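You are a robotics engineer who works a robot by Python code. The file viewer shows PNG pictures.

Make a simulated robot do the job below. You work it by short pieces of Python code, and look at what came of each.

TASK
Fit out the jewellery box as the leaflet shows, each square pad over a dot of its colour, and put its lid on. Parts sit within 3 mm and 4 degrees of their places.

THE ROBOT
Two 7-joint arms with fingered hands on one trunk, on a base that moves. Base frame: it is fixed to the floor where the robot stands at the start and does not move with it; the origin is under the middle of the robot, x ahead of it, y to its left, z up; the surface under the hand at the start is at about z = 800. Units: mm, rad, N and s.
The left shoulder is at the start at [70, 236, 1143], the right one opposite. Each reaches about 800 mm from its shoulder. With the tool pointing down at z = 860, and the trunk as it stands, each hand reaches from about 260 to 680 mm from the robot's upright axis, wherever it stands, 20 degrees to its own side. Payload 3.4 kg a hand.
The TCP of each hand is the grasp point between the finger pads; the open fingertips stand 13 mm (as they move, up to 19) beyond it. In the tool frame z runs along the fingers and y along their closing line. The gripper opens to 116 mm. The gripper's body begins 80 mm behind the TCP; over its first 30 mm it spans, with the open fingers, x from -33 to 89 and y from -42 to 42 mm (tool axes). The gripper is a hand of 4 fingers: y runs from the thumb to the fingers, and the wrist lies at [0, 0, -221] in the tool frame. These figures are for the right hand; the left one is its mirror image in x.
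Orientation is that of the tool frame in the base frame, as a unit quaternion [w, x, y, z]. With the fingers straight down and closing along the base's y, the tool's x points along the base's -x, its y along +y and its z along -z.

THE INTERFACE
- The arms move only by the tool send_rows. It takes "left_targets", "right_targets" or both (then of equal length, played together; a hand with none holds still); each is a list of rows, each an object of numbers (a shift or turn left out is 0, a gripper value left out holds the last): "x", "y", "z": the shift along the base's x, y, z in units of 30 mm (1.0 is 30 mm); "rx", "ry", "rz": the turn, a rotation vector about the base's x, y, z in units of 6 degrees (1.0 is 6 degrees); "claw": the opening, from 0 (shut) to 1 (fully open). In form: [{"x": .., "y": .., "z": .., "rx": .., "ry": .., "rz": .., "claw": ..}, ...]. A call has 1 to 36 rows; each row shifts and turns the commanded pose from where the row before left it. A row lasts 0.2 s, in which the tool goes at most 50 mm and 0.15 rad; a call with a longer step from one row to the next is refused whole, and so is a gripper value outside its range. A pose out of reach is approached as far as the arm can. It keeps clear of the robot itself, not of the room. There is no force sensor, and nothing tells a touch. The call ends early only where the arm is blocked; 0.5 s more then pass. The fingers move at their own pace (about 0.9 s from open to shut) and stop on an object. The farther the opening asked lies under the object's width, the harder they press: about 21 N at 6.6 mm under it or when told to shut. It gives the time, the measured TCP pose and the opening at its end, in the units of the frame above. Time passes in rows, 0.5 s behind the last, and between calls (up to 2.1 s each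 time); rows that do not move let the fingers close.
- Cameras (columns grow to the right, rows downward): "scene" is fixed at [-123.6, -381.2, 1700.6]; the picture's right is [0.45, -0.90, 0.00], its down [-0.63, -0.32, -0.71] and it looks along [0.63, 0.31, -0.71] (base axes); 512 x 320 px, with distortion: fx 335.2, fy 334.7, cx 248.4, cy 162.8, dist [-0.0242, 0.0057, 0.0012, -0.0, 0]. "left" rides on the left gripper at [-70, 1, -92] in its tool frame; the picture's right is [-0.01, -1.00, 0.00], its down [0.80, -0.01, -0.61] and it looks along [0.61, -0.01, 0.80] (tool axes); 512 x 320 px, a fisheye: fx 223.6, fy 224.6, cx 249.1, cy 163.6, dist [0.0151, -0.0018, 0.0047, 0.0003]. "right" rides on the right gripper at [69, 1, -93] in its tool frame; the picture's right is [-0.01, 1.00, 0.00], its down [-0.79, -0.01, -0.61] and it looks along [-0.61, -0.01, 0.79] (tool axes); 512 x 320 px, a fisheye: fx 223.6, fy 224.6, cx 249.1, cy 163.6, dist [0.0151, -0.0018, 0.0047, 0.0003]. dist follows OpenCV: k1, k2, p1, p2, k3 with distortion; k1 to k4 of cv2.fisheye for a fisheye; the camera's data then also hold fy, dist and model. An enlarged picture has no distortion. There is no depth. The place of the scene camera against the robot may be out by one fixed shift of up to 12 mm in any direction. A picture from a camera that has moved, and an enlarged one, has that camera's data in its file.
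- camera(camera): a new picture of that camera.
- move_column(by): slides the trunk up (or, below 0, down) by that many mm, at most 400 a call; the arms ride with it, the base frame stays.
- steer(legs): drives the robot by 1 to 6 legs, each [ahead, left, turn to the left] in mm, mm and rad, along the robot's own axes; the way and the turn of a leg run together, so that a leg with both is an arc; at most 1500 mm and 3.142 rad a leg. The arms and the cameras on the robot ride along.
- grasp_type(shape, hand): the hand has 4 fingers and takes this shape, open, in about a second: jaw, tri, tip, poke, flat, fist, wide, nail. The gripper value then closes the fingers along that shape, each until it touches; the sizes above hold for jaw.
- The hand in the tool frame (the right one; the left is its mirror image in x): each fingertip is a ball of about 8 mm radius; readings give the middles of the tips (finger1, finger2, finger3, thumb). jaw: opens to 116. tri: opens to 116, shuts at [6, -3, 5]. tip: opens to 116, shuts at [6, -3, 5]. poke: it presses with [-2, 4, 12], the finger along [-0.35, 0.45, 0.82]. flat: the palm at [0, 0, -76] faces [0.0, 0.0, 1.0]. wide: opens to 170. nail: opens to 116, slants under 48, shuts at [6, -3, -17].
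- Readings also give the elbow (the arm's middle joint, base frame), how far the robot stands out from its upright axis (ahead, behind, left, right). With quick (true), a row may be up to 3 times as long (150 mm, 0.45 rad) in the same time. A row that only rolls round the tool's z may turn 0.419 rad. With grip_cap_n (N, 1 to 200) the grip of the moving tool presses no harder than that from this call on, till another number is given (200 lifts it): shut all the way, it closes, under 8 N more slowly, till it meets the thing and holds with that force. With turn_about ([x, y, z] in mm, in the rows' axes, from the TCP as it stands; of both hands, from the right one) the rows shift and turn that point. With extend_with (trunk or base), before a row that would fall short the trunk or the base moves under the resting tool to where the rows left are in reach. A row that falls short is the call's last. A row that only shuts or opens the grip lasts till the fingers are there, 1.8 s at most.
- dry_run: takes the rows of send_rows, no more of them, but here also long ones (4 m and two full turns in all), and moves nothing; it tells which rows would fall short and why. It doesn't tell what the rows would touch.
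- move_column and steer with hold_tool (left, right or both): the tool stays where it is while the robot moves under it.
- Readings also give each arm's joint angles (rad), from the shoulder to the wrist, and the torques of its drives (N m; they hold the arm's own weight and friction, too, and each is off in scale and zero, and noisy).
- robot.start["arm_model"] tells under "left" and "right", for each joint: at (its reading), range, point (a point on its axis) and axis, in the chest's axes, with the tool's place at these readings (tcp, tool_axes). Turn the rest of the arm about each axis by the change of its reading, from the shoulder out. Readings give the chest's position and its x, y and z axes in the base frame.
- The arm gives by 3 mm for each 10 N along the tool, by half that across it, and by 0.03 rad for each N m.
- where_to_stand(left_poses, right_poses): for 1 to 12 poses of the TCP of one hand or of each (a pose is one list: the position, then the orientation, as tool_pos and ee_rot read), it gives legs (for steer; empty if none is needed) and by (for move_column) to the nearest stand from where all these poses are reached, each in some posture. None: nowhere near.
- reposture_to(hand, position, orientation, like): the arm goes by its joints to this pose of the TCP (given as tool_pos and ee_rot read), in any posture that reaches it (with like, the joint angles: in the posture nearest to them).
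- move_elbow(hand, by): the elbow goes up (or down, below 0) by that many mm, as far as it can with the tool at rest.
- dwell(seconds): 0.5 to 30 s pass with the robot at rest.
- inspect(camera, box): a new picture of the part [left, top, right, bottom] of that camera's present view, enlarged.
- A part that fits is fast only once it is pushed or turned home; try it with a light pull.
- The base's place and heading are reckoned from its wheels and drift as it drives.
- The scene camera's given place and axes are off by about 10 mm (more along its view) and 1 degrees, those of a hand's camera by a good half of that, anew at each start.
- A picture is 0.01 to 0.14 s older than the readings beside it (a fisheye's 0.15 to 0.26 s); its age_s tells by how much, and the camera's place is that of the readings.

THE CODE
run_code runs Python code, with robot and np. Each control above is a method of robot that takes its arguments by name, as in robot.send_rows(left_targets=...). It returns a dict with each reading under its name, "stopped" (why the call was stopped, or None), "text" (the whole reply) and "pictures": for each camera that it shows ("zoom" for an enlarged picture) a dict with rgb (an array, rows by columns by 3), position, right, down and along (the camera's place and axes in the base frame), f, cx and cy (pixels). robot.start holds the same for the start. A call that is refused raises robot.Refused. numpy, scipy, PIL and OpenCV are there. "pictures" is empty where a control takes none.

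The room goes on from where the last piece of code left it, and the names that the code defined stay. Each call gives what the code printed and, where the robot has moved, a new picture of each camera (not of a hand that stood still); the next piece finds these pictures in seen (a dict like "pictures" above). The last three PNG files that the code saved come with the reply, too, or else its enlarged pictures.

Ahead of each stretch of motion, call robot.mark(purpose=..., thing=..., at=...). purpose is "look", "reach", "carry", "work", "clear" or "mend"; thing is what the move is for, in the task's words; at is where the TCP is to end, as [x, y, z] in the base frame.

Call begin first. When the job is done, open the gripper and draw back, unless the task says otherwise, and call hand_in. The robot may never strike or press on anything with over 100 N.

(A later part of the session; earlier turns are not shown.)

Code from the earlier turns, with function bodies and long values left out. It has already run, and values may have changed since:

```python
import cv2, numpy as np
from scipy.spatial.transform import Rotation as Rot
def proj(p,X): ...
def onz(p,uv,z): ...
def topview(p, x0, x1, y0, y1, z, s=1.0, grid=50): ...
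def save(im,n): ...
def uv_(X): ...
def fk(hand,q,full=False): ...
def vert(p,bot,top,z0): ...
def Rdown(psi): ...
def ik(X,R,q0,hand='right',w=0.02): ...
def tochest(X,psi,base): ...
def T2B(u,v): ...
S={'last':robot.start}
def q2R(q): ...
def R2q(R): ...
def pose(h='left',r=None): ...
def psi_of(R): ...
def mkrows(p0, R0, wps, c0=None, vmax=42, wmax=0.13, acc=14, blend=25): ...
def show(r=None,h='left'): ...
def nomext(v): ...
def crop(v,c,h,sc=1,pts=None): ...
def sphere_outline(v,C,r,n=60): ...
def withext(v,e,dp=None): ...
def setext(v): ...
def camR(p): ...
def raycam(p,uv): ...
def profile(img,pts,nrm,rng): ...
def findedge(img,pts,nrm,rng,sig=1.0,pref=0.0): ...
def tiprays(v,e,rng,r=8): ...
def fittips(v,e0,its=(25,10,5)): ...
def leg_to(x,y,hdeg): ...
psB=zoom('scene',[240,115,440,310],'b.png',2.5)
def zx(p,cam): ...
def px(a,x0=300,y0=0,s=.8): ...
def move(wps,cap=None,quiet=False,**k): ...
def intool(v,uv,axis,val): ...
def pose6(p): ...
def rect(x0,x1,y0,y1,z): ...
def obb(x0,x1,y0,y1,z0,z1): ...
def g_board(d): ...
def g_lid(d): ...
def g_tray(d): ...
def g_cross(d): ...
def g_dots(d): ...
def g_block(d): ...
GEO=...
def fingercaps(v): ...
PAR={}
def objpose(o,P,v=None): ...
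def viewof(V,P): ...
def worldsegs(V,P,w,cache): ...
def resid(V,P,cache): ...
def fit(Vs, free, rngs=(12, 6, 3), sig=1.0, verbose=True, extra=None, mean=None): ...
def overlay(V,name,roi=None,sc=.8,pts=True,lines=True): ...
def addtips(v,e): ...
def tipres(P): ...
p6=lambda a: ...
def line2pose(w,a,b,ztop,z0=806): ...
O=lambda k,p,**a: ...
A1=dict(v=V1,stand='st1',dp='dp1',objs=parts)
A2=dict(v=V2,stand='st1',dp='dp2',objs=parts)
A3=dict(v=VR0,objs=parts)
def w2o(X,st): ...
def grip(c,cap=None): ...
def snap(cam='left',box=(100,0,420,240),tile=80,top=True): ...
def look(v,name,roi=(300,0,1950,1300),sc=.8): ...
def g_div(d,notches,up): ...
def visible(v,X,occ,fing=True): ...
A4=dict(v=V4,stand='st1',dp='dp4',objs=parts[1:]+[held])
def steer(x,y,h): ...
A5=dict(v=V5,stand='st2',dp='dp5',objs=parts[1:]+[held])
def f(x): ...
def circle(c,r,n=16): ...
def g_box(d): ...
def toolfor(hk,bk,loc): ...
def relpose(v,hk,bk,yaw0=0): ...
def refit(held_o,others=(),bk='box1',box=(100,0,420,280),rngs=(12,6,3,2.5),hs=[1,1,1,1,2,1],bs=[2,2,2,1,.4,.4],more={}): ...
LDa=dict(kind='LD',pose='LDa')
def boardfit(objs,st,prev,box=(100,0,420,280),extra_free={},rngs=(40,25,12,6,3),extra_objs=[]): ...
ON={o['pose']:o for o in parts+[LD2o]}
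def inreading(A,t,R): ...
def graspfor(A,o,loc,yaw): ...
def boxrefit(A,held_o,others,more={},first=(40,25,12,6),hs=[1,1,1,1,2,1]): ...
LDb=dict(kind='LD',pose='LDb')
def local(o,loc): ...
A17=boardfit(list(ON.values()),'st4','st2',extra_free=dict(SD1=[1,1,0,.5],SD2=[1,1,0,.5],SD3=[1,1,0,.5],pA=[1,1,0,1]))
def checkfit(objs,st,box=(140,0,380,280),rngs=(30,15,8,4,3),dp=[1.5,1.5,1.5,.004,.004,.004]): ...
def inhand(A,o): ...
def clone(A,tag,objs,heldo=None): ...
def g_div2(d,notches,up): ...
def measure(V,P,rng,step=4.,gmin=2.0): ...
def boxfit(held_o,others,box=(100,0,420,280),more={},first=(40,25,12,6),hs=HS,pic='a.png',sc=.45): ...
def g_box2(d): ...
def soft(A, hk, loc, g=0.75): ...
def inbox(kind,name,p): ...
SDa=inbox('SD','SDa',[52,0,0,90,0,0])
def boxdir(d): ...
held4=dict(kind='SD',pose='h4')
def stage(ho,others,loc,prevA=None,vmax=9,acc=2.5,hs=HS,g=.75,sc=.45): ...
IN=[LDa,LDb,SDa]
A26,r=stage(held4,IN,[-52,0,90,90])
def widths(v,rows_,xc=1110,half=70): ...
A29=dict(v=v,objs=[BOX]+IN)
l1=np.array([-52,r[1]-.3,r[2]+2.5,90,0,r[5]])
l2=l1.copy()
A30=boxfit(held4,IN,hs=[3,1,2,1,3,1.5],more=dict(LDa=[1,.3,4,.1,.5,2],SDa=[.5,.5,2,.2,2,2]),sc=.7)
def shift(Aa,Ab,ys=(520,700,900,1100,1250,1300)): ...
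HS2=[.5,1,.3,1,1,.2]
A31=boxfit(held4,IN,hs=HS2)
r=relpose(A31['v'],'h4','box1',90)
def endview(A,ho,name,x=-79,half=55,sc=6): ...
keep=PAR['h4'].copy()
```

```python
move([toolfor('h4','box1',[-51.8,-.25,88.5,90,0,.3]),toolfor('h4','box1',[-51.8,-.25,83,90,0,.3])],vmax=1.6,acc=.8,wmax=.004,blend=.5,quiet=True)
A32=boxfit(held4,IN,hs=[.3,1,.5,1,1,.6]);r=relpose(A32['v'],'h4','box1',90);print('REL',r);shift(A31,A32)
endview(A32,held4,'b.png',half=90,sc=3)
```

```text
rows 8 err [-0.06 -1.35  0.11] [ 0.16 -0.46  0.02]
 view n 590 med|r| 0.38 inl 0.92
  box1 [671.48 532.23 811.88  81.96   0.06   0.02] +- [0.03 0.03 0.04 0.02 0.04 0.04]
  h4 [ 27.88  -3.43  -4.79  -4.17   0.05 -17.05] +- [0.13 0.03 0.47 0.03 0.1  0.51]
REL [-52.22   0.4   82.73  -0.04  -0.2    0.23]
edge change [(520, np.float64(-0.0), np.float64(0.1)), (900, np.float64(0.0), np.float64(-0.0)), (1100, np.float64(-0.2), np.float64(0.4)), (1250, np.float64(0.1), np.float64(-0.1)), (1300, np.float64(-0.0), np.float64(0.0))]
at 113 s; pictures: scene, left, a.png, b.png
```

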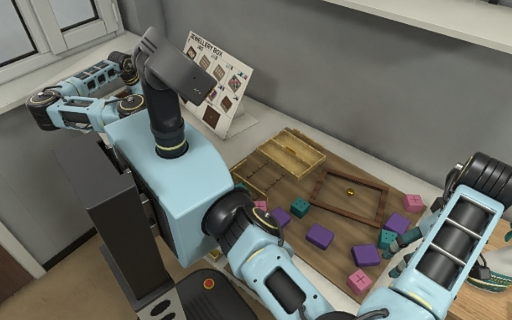

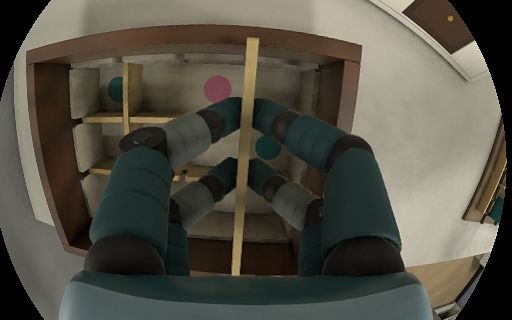

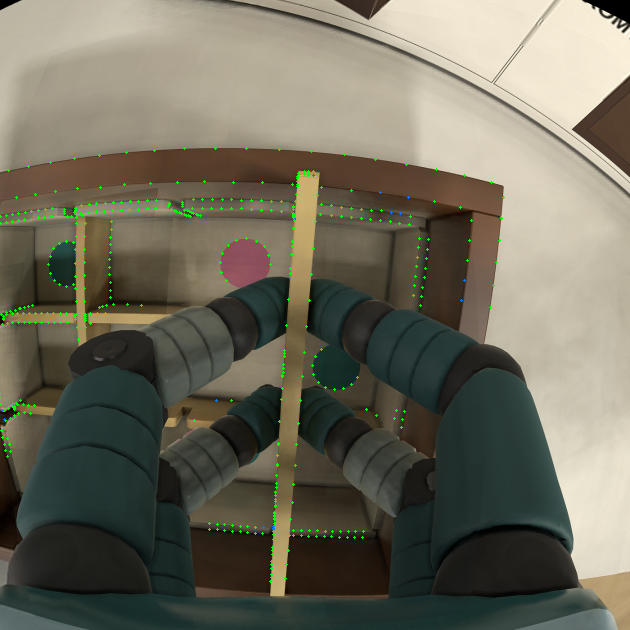

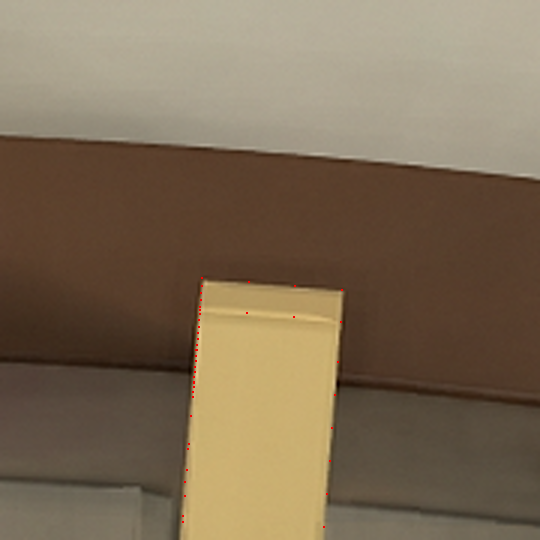

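```python
PAR['h4'][5]=-16.8;HS3=[.3,1,.5,1,1,.6]
def unchanged(Aa,Ab,tol=1.0,ys=(900,1100,1250,1300)):
    a=widths(Aa['v'],ys);b=widths(Ab['v'],ys);d={int(r[0]):r for r in a};c=[r[1]-d[int(r[0])][1] for r in b if int(r[0]) in d];print('width change',np.round(c,1));return abs(np.median(c))<tol
A33,r=stage(held4,IN,[-52,0,74,90],A32,vmax=4,acc=1.5,hs=HS3)
if unchanged(A32,A33,.6):
    A34,r=stage(held4,IN,[-52,0,47,90],A33,vmax=7,acc=2.5,hs=HS3,sc=.6);unchanged(A32,A34)
```

```text
rows 4 err [-0.8   1.15  0.99] [-0.11  0.21 -0.07]
 view n 573 med|r| 0.38 inl 0.94
  box1 [670.03 532.87 813.58  81.92   0.2    0.01] +- [0.03 0.03 0.04 0.02 0.03 0.04]
  h4 [ 27.88  -3.64  -4.85  -4.4    0.11 -17.12] +- [0.13 0.03 0.47 0.03 0.1  0.51]
REL [-51.24  -0.3   73.32  -0.26   0.1   -0.27]
width change [-0.2  0.3 -0.1 -0. ]
rows 6 err [ 0.22 -1.25 -1.46] [-0.11  0.22  0.26]
 view n 591 med|r| 0.40 inl 0.91
  box1 [670.35 532.08 811.36  81.89   0.19   0.09] +- [0.02 0.02 0.03 0.01 0.03 0.03]
  h4 [ 28.04  -3.81  -4.83  -4.46   0.08 -17.21] +- [0.13 0.04 0.46 0.03 0.1  0.51]
REL [-52.33   0.15  47.74   0.17   0.04  -0.36]
width change [-0.1  0.4 -0.1 -0.1]
at 116 s; pictures: scene, left, a.png
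```

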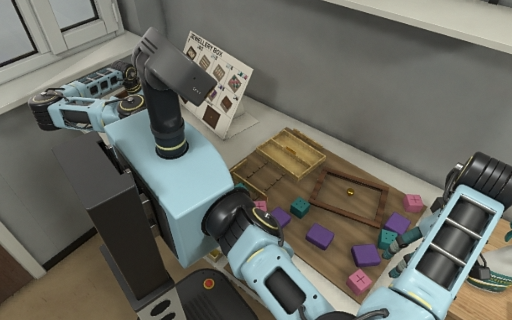

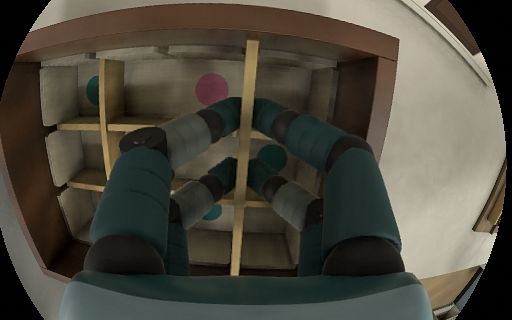

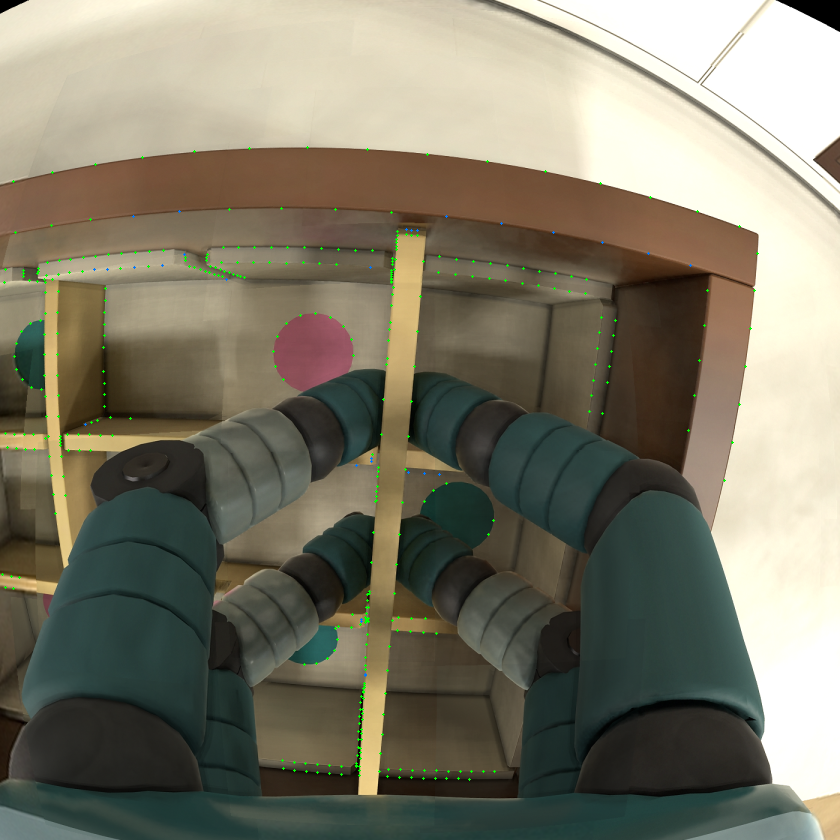

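```python
PAR['LDa']=np.array([-.2,-26,0.2,0,0,0.]);PAR['SDa']=np.array([52,0,0,90,0,0.])
robot.mark(purpose='work',thing='second short divider',at=toolfor('h4','box1',[-52,0,4,90])[0].tolist())
A35,r=stage(held4,IN,[-52,0,34,90],A34,vmax=4,acc=2,hs=HS3)
if unchanged(A34,A35,.7):
    A36,r=stage(held4,IN,[-52,0,4.5,90],A35,vmax=6,acc=2.5,hs=HS3,sc=.7);unchanged(A34,A36);print(S['last']['left_joint torques'])
```

```text
rows 5 err [-0.43  1.44 -0.28] [ 0.23 -0.32  0.05]
 view n 564 med|r| 0.50 inl 0.93
  box1 [670.43 532.75 812.15  81.85   0.07   0.17] +- [0.02 0.02 0.03 0.01 0.03 0.03]
  h4 [ 27.99  -3.65  -4.93  -4.59   0.28 -17.31] +- [0.12 0.04 0.47 0.03 0.1  0.5 ]
REL [-51.55   0.39  32.65   0.01  -0.19  -0.03]
width change [-0.2  0.3 -0.1  0.1]
rows 7 err [1.01 1.32 1.04] [0.38 0.24 0.04]
 view n 570 med|r| 0.47 inl 0.88
  box1 [671.58 533.78 812.56  81.87   0.33   0.06] +- [0.02 0.02 0.02 0.01 0.03 0.02]
  h4 [ 27.99  -3.68  -4.98  -4.56   0.27 -17.27] +- [0.12 0.04 0.47 0.03 0.11 0.51]
REL [-51.52   0.38   5.31   0.05  -0.29   0.  ]
width change [-0.3 -1.8 -0.1 -0. ]
[-1.85, -2.29, 4.92, 1.76, 0.58, -0.25, 0.07]
at 119 s; pictures: scene, left, a.png
```

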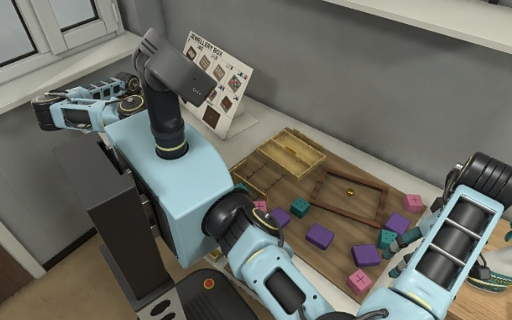

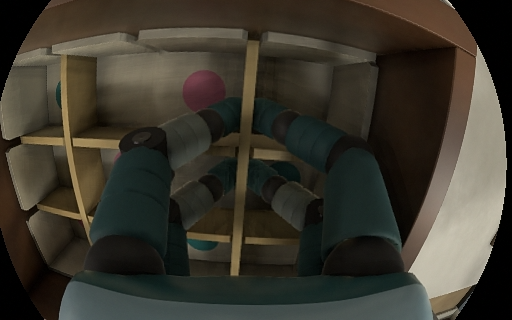

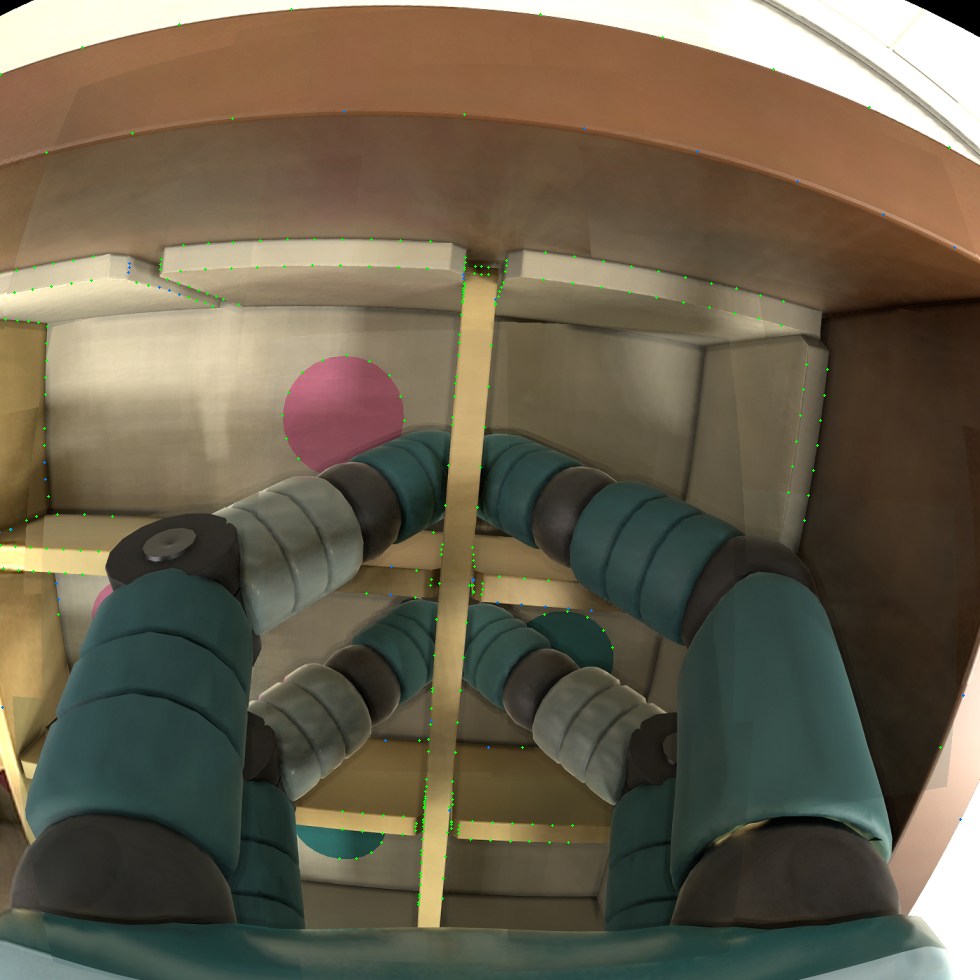

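```python
SDb=inbox('SD','SDb',[-52,0,0,90,0,0]);del ON['SD3'];IN=[LDa,LDb,SDa,SDb]
robot.mark(purpose='clear',thing='second short divider',at=[685,505,970])
grip(10.5/116)
p,R=pose()
Rn=Rdown(172)
move([(p+boxdir([0,3,36]),R),(p+boxdir([12,3,80]),R),(p+boxdir([30,0,140]),Rn)],vmax=22,wmax=.09,acc=7,blend=10,quiet=True)
SL=[1,1,2,1,2,1.5]
A37=boxfit(None,IN,more=dict(LDa=SL,LDb=SL,SDa=SL,SDb=SL),sc=.7)
```

```text
grip 9.5 [[-18.9, 9.5, 3.9], [19.1, 10.5, 3.0], [18.6, -5.9, 2.9], [-18.3, -9.2, 3.3]] [687.9 475.8 830.1]
rows 10 err [ 1.86 -0.6   0.1 ] [-0.47 -0.2   0.2 ]
 view n 618 med|r| 0.22 inl 0.94
  box1 [670.93 533.33 815.86  82.06   0.45   0.01] +- [0.04 0.03 0.06 0.02 0.04 0.07]
  LDa [ -0.21 -25.79   0.14   0.21   0.55   0.42] +- [0.08 0.15 0.23 0.07 0.28 0.19]
  LDb [-0.13 25.6   0.02 -0.04 -0.3  -0.03] +- [1.   0.67 1.48 0.67 0.55 1.23]
  SDa [51.89 -0.17 -0.07 90.11 -0.47  0.  ] +- [0.69 0.55 1.12 0.32 1.16 0.81]
  SDb [-51.89   0.65   1.08  90.8   -1.5   -0.09] +- [0.19 0.69 1.71 0.14 0.32 1.22]
at 123 s; pictures: scene, left, a.png
```

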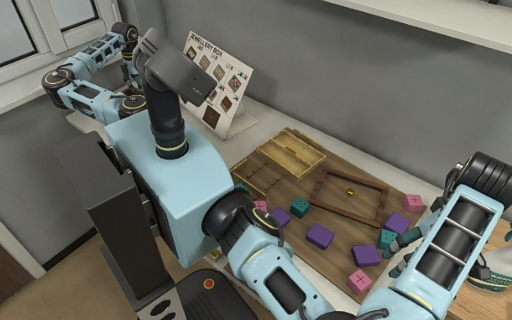

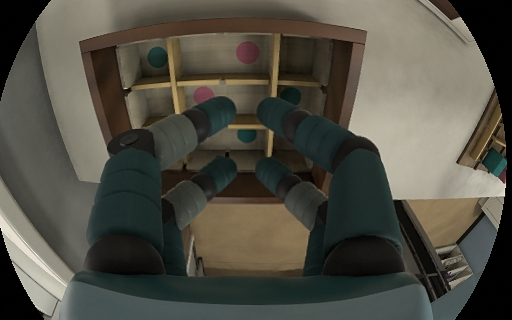

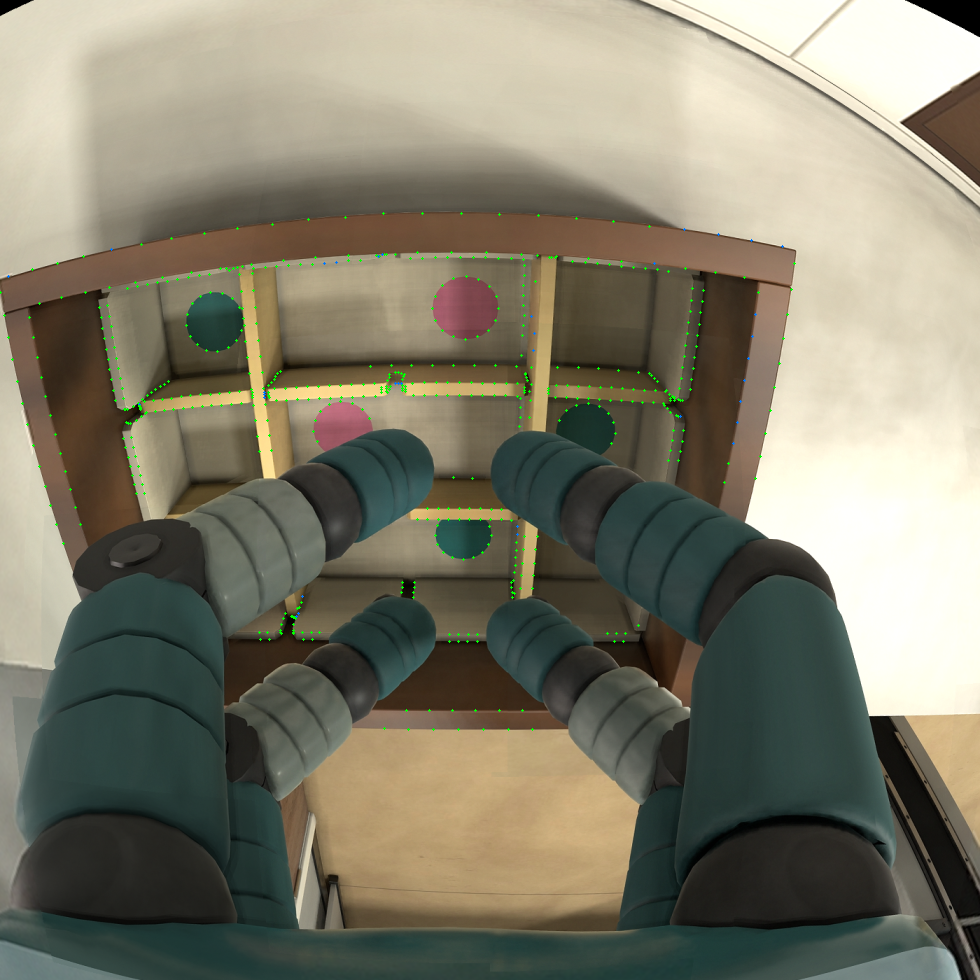

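```python
best=[]
for z in (0,4,8,14,20):
    PAR['SDb']=np.array([-52,0,z,90,0,0.]);fit([A37],dict(SDb=[.3,.3,3,.15,.5,1.5]),rngs=(8,5,3),verbose=False)
    r=resid(A37,PAR,{})[A37['obs']['ob']==4];best.append((np.sum(np.abs(r)<1),PAR['SDb'].copy()));print(z,len(r),best[-1])
PAR['SDb']=max(best,key=lambda b:b[0])[1]
overlay(A37,'a.png',roi=(1080,330,1380,900),sc=2,pts=False);look(A37['v'],'b.png',(1080,330,1380,900),2)
```

```text
0 63 (np.int64(59), array([-52.56,   0.08,   7.74,  89.96,  -0.24,   1.73]))
4 59 (np.int64(56), array([-52.44,   0.04,   8.85,  89.94,  -0.19,   1.65]))
8 59 (np.int64(56), array([-52.35,   0.01,   9.87,  89.94,  -0.13,   1.61]))
14 56 (np.int64(53), array([-52.15,  -0.11,  11.94,  89.88,  -0.03,   0.85]))
20 60 (np.int64(50), array([-51.91,  -0.05,  14.34,  89.93,   0.13,   1.28]))
at 123 s; pictures: a.png, b.png
```

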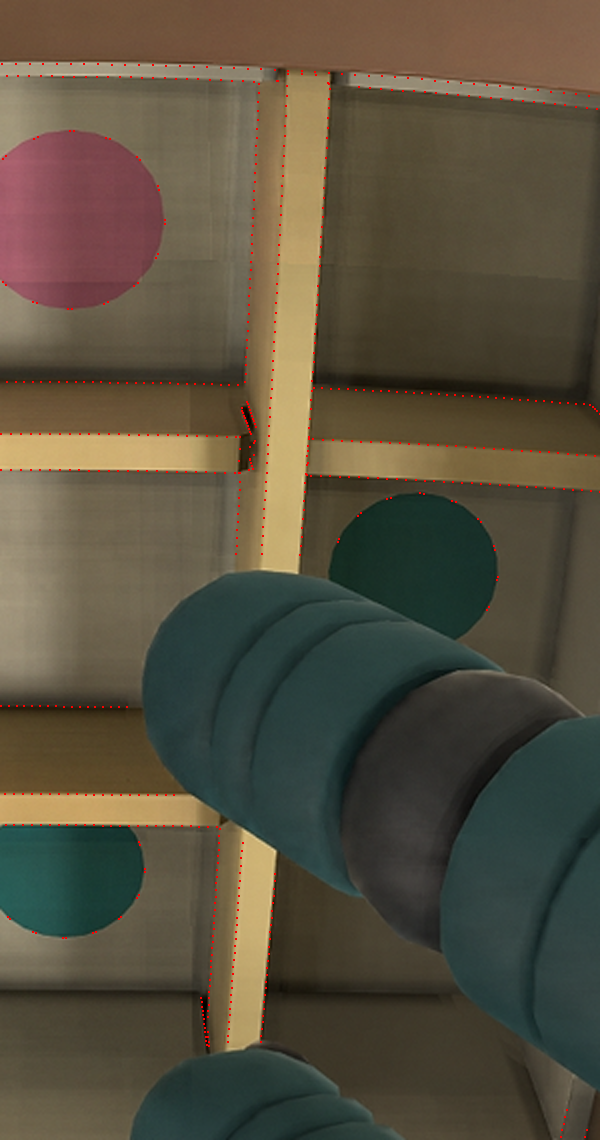

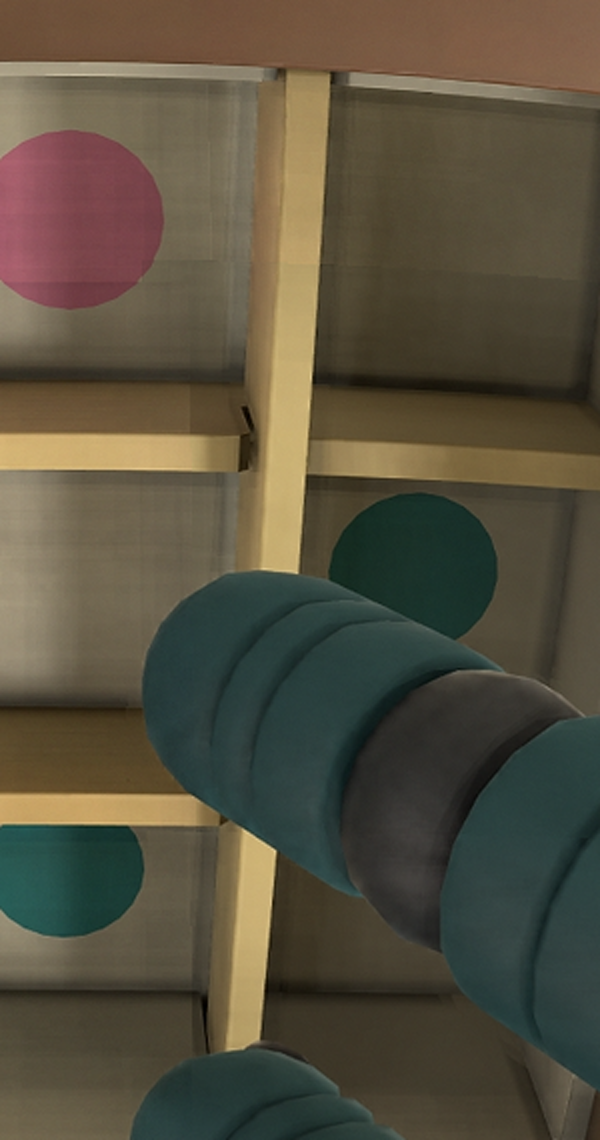

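```python
def boxtool(x,y,z,psi_rel,tilt=None):
    t,R=pose6(PAR['box1']);Rl=Rdown(psi_rel)
    if tilt is not None: Rl=Rot.from_rotvec(np.radians(tilt)).as_matrix()@Rl
    return t+R@np.array([x,y,z],float),R@Rl
def toolinbox(v=None):
    t,R=pose6(PAR['box1']);p,Rt=pose() if v is None else (v['tp'],v['tR']);Rl=R.T@Rt;return np.r_[R.T@(p-t),psi_of(Rl),np.degrees(np.arcsin(Rl[:2,2]))]
robot.mark(purpose='work',thing='second short divider',at=boxtool(-52,-17,39,90)[0].tolist())
move([boxtool(-51,-17,100,90)+(0.0,),boxtool(-52,-17,58,90)],vmax=25,acc=8,blend=10,quiet=True,cap=21)
move([boxtool(-52,-17,38.5,90)],vmax=4,acc=3,quiet=True)
print(S['last']['left_joint torques'],S['last']['left_fingertips'])
PAR['SDb']=np.array([-52,0,0,90,0,0.])
A38=boxfit(None,IN,more=dict(SDb=[.4,.4,2,.2,.5,1.5]),sc=.7);print(toolinbox())
```

```text
rows 7 err [-1.95  0.28 -0.73] [ 0.1   0.11 -0.09]
rows 6 err [ 2.11  0.26 -0.23] [ 0.1   0.11 -0.09]
[-0.45, 1.31, 6.12, -0.34, 0.03, -0.07, -0.02] [[-20.1, 6.4, 3.6], [18.7, 4.9, 3.5], [18.7, -4.8, 3.9], [-18.0, -4.0, 3.6]]
 view n 430 med|r| 0.41 inl 0.86
  box1 [672.06 532.68 811.42  82.15   0.05   0.08] +- [0.03 0.02 0.03 0.02 0.02 0.03]
  SDb [-52.27  -0.02   0.14  90.01  -0.22   0.28] +- [0.22 0.4  0.91 0.05 0.42 0.91]
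[-51.06 -18.03  42.52  89.82   0.16   0.53]
at 126 s; pictures: scene, left, a.png
```

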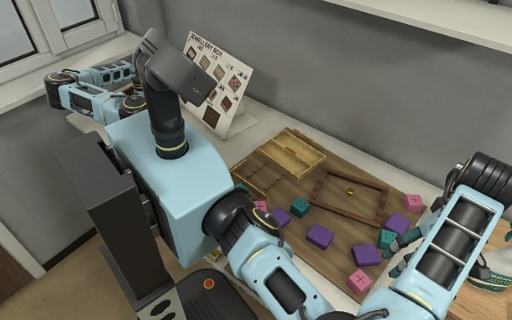

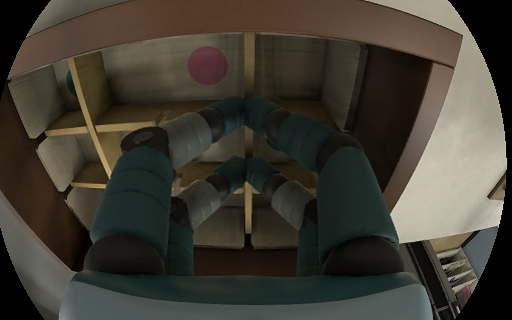

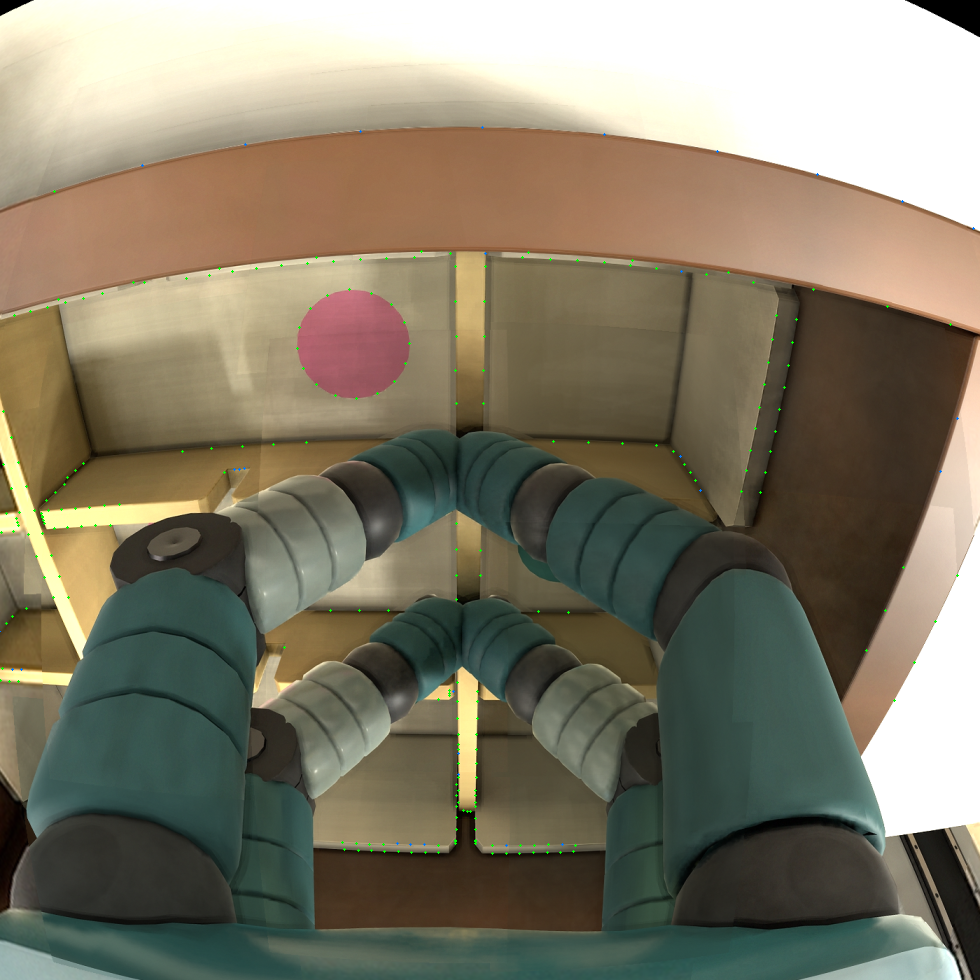

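```python
PAR['SDb']=np.array([-52.1,0,0,90,0,0.])
p,R=pose();G=w2o(local(ON['SD1'],[-48.5,0,30]),'st4');print(G)
robot.mark(purpose='reach',thing='third short divider',at=G.tolist())
move([(p+boxdir([4,0,45]),R),(p+boxdir([0,0,110]),R),([668,280,965],Rdown(145),11/116),([630,30,935],Rdown(100)),(G+[0,0,40],Rdown(73.9))],blend=25,acc=10,quiet=True)
A39=checkfit(list(ON.values()),'st4',box=(100,0,420,280),rngs=(40,25,12,6,3));print(inhand(A39,ON['SD1']),inhand(A39,ON['pA']),inhand(A39,ON['pB']),S['last']['left_fingertips'])
overlay(A39,'a.png',roi=(450,0,1850,1400),sc=.7,lines=False)
```

```text
[542.78 -91.05 839.27]
rows 21 err [-2.48  0.45  2.33] [-0.39  0.14  0.  ]
 view n 538 med|r| 0.30 inl 0.97
  dp_57 [ 0.76 -0.69 -0.95  0.1  -0.21  0.08] +- [0.03 0.04 0.06 0.02 0.02 0.01]
[ 49.54  -1.49 -71.16  -0.11   0.15  -0.26] [ 51.68  45.97 -70.03  -8.47   0.19  -0.24] [-41.24  52.78 -70.44 -42.53   0.29  -0.09] [[-19.0, 12.6, 4.1], [18.0, 13.4, 3.5], [19.2, -13.2, 4.7], [-17.7, -15.3, 4.6]]
at 131 s; pictures: scene, left, a.png
```

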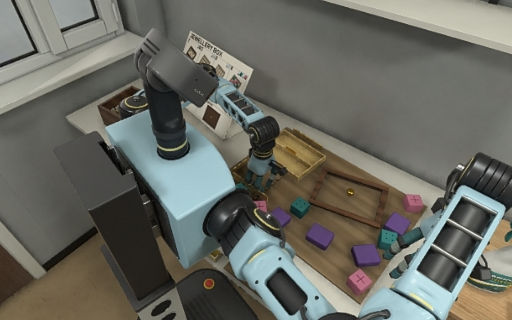

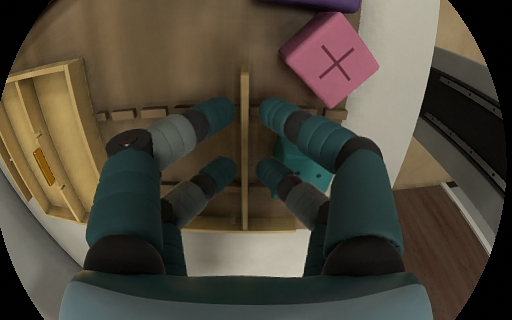

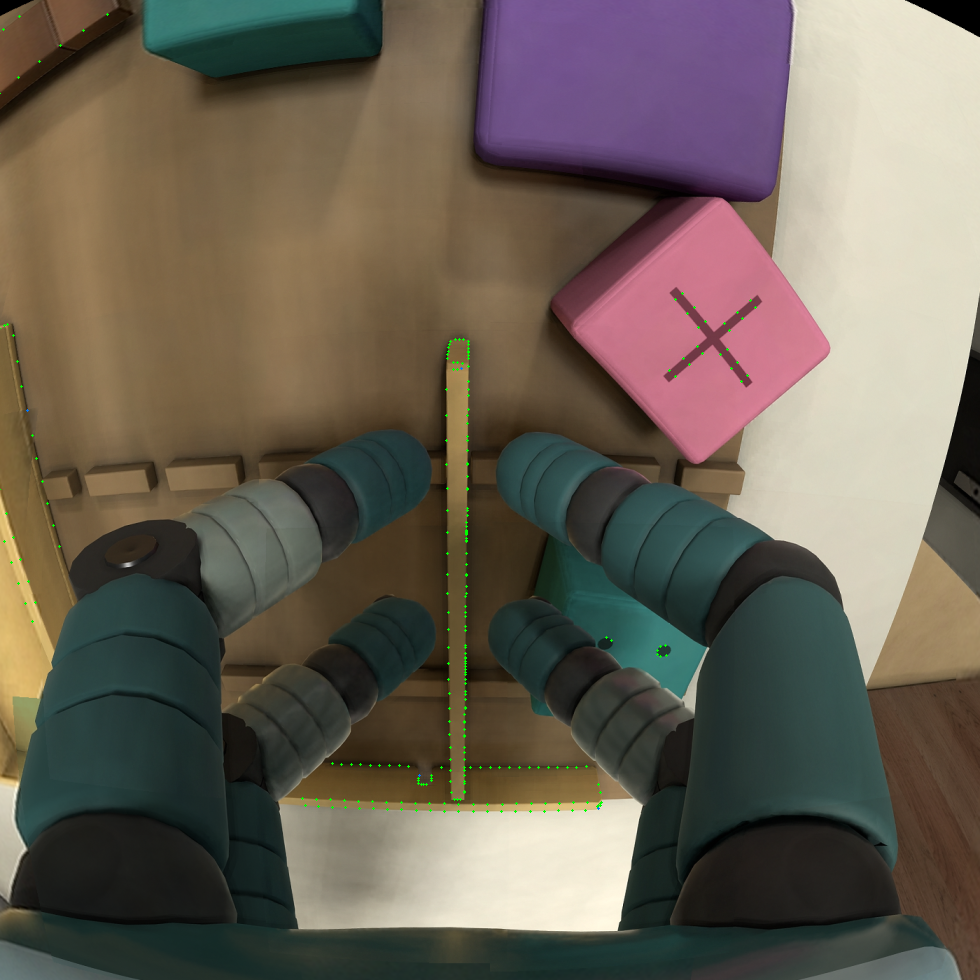

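```python
def roundsil(a,b,h,r,cam):
    hf=np.array([a/2-r,b/2-r,h/2-r]);c0=np.array([0,0,h/2]);o=cam-c0;sg=[]
    for ax in range(3):
        i,j=[k for k in range(3) if k!=ax]
        for si in (-1,1):
            for sj in (-1,1):
                e=np.array([si*hf[i],sj*hf[j]]);d=o[[i,j]]-e;D=np.linalg.norm(d);d=d/D;pp=np.array([-d[1],d[0]]);cs=r/D;sn=np.sqrt(max(1-cs*cs,0))
                n1,n2=cs*d+sn*pp,cs*d-sn*pp;n=n1 if n1@[si,sj]>n2@[si,sj] else n2
                ok=n[0]*si>0.05 and n[1]*sj>0.05
                P=np.zeros((2,3));P[:,[i,j]]=(e+r*n) if ok else e*0.5;P[:,ax]=[-hf[ax]+1,hf[ax]-1];sg.append(P+c0)
    oc=[(c0,hf+np.eye(3)[k]*r) for k in range(3)]
    return np.array(sg),oc
def worldsegs(V,P,w,cache):
    SG=[];OC=[]
    for o in V['objs']:
        k=o['kind']
        if k not in cache: cache[k]=GEO[k](P[k])
        sg,oc=cache[k];t,R=objpose(o,P,w)
        if k in ('pink','teal','cush'):
            cam=R.T@(w['position']-t)
            s2,oc=roundsil(*(P['cushd'] if k=='cush' else (P['padd'][0],P['padd'][0],P[k][1],P['padd'][1])),cam);sg=np.concatenate([sg,s2])
            if k!='cush': oc=oc[:2]+[(oc[2][0]-[0,0,.1],oc[2][1]-[0,0,.1])]
        SG.append(sg@R.T+t);OC+=[(t,R,c,h) for c,h in oc]
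    return SG,OC
PAR['padd']=np.array([44.,2.5]);PAR['cushd']=np.array([63,52,20,4.])
w=viewof(A3,PAR)
for n,c,e in (('c1',(692,330),((683,286),(650,358))),('c2',(520,343),((481,310),(562,315))),('c3',(372,357),((335,357),(372,318)))):
    C=onz(w,p6([c]),829)[0];E=onz(w,p6(e),829);d=E[1]-E[0];print(n,C,np.linalg.norm(d),np.degrees(np.arctan2(d[1],d[0])))
    PAR[n]=np.array([C[0],C[1],805.3,np.degrees(np.arctan2(d[1],d[0]))]);o=O('cush',n);o['in']='brd';ON[n]=o
w=viewof(A1,PAR);C=onz(w,px([(1140,35)]),829)[0];print(C)
wS=dict(psB);print('scene',onz(psB,np.array([(385,415),(556,490),(745,563),(874,441),(945,346),(721,670),(833,493)])/2.5,np.array([829]*4+[850]*3)))
cs=[ON[k] for k in ('c1','c2','c3')]
VS=[dict(A,objs=A['objs']+cs) for A in (A1,A2,A3,A4,A5,A17,A39)]
fit(VS,dict(c1=[4,4,0,5],c2=[4,4,0,5],c3=[4,4,0,5],cushd=[5,5,3,1]),rngs=(20,12,8,5))
for k in ('pA','pB','pC','pD','pE'): PAR[k][2]=805.3
PAR['pink'][1]+=.7;PAR['teal'][1]+=.7
fit(VS,dict(c1=[4,4,0,5],c2=[4,4,0,5],c3=[4,4,0,5],cushd=[5,5,3,1],padd=[2,1],pink=[0,1,0,.2],teal=[0,1,.1,.1],**{k:[1,1,0,1] for k in ('pA','pB','pC','pD','pE')}),rngs=(6,4,3))
overlay(VS[2],'a.png',roi=(500,300,1700,850),sc=1.1,pts=False);overlay(VS[-1],'b.png',roi=(600,0,1750,1100),sc=.7,lines=False)
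```

```text
c1 [ 474.34 -179.21  829.  ] 64.78977775415518 -24.43674078434808
c2 [ 478.76 -317.35  829.  ] 66.72807178398959 81.07485953028161
c3 [ 475.68 -456.74  829.  ] 57.1612086781835 120.92417846441151
[ 622.5  -515.98  829.  ]
scene [[ 479.73 -185.7   829.  ]
 [ 473.82 -326.1   829.  ]
 [ 475.74 -465.48  829.  ]
 [ 624.63 -530.85  829.  ]
 [ 725.5  -563.06  850.  ]
 [ 375.79 -466.75  850.  ]
 [ 546.59 -507.98  850.  ]]
 view n 1781 med|r| 0.43 inl 0.89
 view n 581 med|r| 0.30 inl 0.84
 view n 1802 med|r| 0.36 inl 0.87
 view n 742 med|r| 0.50 inl 0.77
 view n 1062 med|r| 0.41 inl 0.80
 view n 777 med|r| 0.41 inl 0.83
 view n 630 med|r| 0.38 inl 0.86
  c1 [ 475.25 -180.28  805.3   -19.85] +- [0.05 0.05 0.   0.13]
  c2 [ 475.63 -318.03  805.3    79.32] +- [0.08 0.09 0.   0.23]
  c3 [ 475.05 -456.91  805.3   121.76] +- [0.15 0.16 0.   0.41]
  cushd [69.74 58.64 29.01  6.91] +- [0.15 0.14 0.18 0.29]
 view n 1750 med|r| 0.33 inl 0.95
 view n 580 med|r| 0.25 inl 0.98
 view n 1777 med|r| 0.30 inl 0.94
 view n 717 med|r| 0.38 inl 0.90
 view n 1049 med|r| 0.32 inl 0.95
 view n 770 med|r| 0.36 inl 0.93
 view n 634 med|r| 0.31 inl 0.97
  c1 [ 475.26 -180.29  805.3   -19.89] +- [0.04 0.04 0.   0.11]
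  c2 [ 475.64 -318.02  805.3    79.31] +- [0.07 0.07 0.   0.19]
  c3 [ 475.09 -456.87  805.3   121.79] +- [0.13 0.13 0.   0.34]
  cushd [69.85 58.79 29.18  7.28] +- [0.13 0.11 0.15 0.24]
  padd [45.36  2.93] +- [0.07 0.13]
  pink [44.   40.92 14.    2.  ] +- [0.   0.06 0.   0.04]
  teal [44.   41.06  8.74  2.02] +- [0.   0.06 0.02 0.02]
  pA [511.66 -28.72 805.3   65.05] +- [0.04 0.04 0.   0.14]
  pB [ 478.62 -115.77  805.3    30.87] +- [0.03 0.02 0.   0.09]
  pC [ 545.33 -228.36  805.3   -16.62] +- [0.03 0.03 0.   0.11]
  pD [ 548.86 -503.01  805.3     7.31] +- [0.07 0.1  0.   0.3 ]
  pE [ 381.65 -457.68  805.3   -30.03] +- [0.05 0.08 0.   0.19]
at 131 s; pictures: a.png, b.png
```

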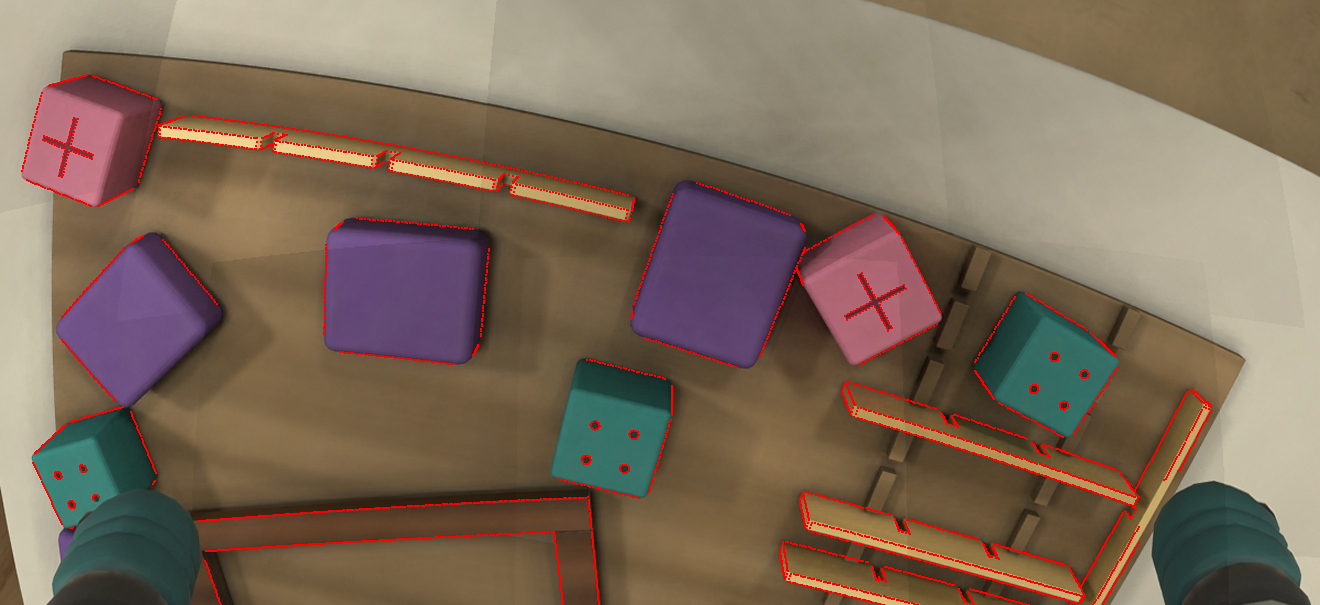

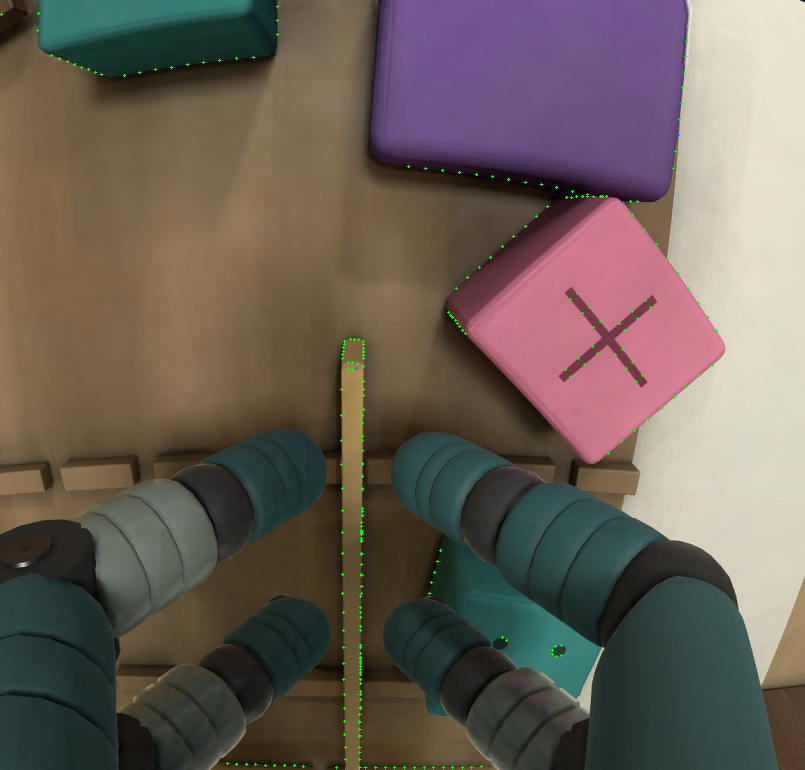

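```python
fit([A39],{A39['dp']:[1.5,1.5,1.5,.004,.004,.004]},rngs=(4,3),verbose=False)
g,Rg=graspfor(A39,ON['SD1'],[-49.3,-0.8,28.6],0)
move([(g+[0,0,22],Rg),(g,Rg)],vmax=10,acc=4,blend=6,quiet=True)
A40=checkfit(list(ON.values()),'st4',box=(140,0,420,280));print(inhand(A40,ON['SD1']),S['last']['left_fingertips']);overlay(A40,'a.png',roi=(600,100,1700,1400),sc=.6,lines=False)
```

```text
rows 6 err [ 1.87  0.59 -3.4 ] [0.55 0.13 0.1 ]
 view n 429 med|r| 0.42 inl 0.94
  dp_63 [-0.42  0.52  3.51 -0.09 -0.08  0.01] +- [0.02 0.02 0.04 0.02 0.01 0.01]
[ 47.31   0.63 -29.88  -0.04  -0.35   0.28] [[-19.0, 12.6, 4.1], [18.0, 13.4, 3.5], [19.2, -13.2, 4.7], [-17.7, -15.3, 4.6]]
at 133 s; pictures: scene, left, a.png
```

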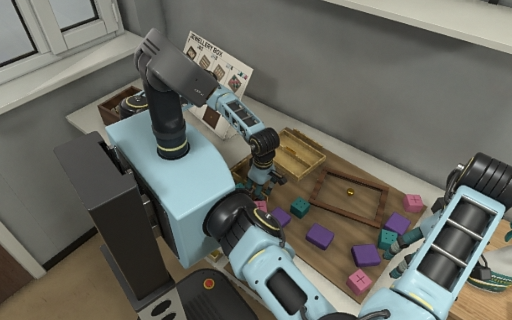

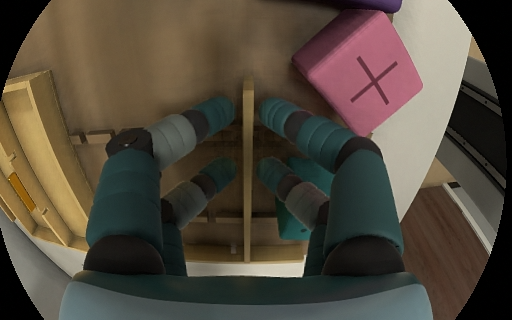

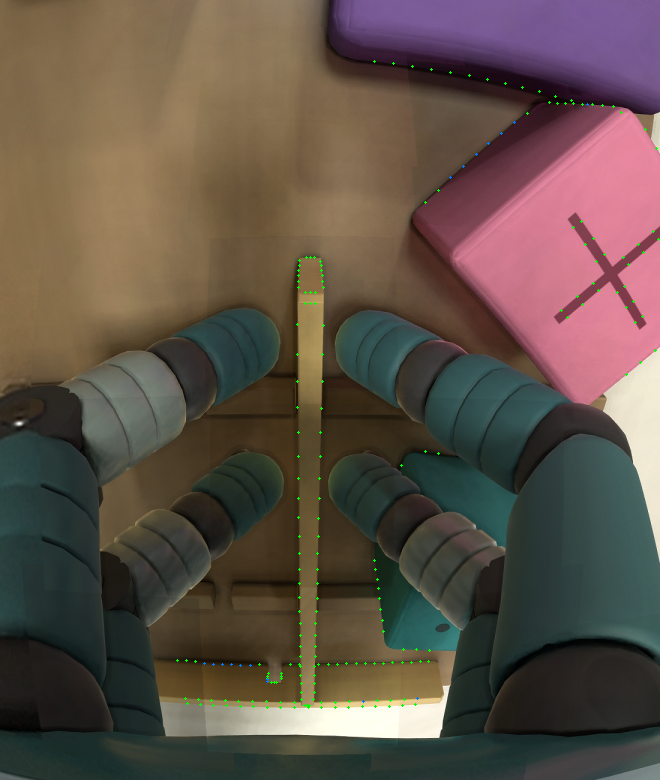

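```python
p,R=pose()
move([(p+[0,0,-2.2]-R[:,0]*0.7,R,7/116)],quiet=True)
grip(0,cap=18)
p,R=pose()
PAR['h5']=np.array([48,0,-27.7,-1,0,0]);held5=dict(kind='SD',pose='h5');held5['in']='tool'
pt,Rt=toolfor('h5','box1',[0,0,98,77]);print(pt,psi_of(Rt))
robot.mark(purpose='carry',thing='third short divider',at=toolfor('h5','box1',[0,0,14,90])[0].tolist())
move([(p+[0,0,14],R)],vmax=6,acc=3,quiet=True)
move([(p+[0,0,70],R),([640,40,955],Rdown(100)),([690,280,972],Rdown(140)),(pt+[-3,-40,28],Rt),(pt,Rt)],blend=30,acc=8,quiet=True)
A41=boxfit(held5,IN,hs=[1.5,1,2,1,3,1],sc=.7);print('rel',relpose(A41['v'],'h5','box1',90));endview(A41,held5,'b.png',half=70,sc=4)
```

```text
rows 1 err [-1.21  0.77  1.  ] [-0.18 -0.14 -0.  ]
grip 9.0 [[-19.0, 6.7, 1.7], [18.7, 6.0, 3.7], [19.3, -8.2, 2.4], [-18.3, -7.4, 2.0]] [542.7 -90.7 834.3]
[717.34 516.55 937.1 ] 160.15325602650807
rows 4 err [-0.3 -0.9  0.9] [-0.18 -0.14 -0.07]
rows 22 err [-1.04  0.05  1.4 ] [ 0.37 -0.35 -0.3 ]
 view n 440 med|r| 0.32 inl 0.90
  box1 [670.39 532.53 813.36  81.93   0.09   0.06] +- [0.05 0.03 0.06 0.03 0.03 0.07]
  h5 [ 47.24  -0.36 -25.33  -1.14   0.54   0.6 ] +- [0.18 0.13 0.26 0.05 0.25 0.12]
rel [  0.96  -1.52  99.68 -13.22   0.08   0.84]
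at 141 s; pictures: scene, left, a.png, b.png
```

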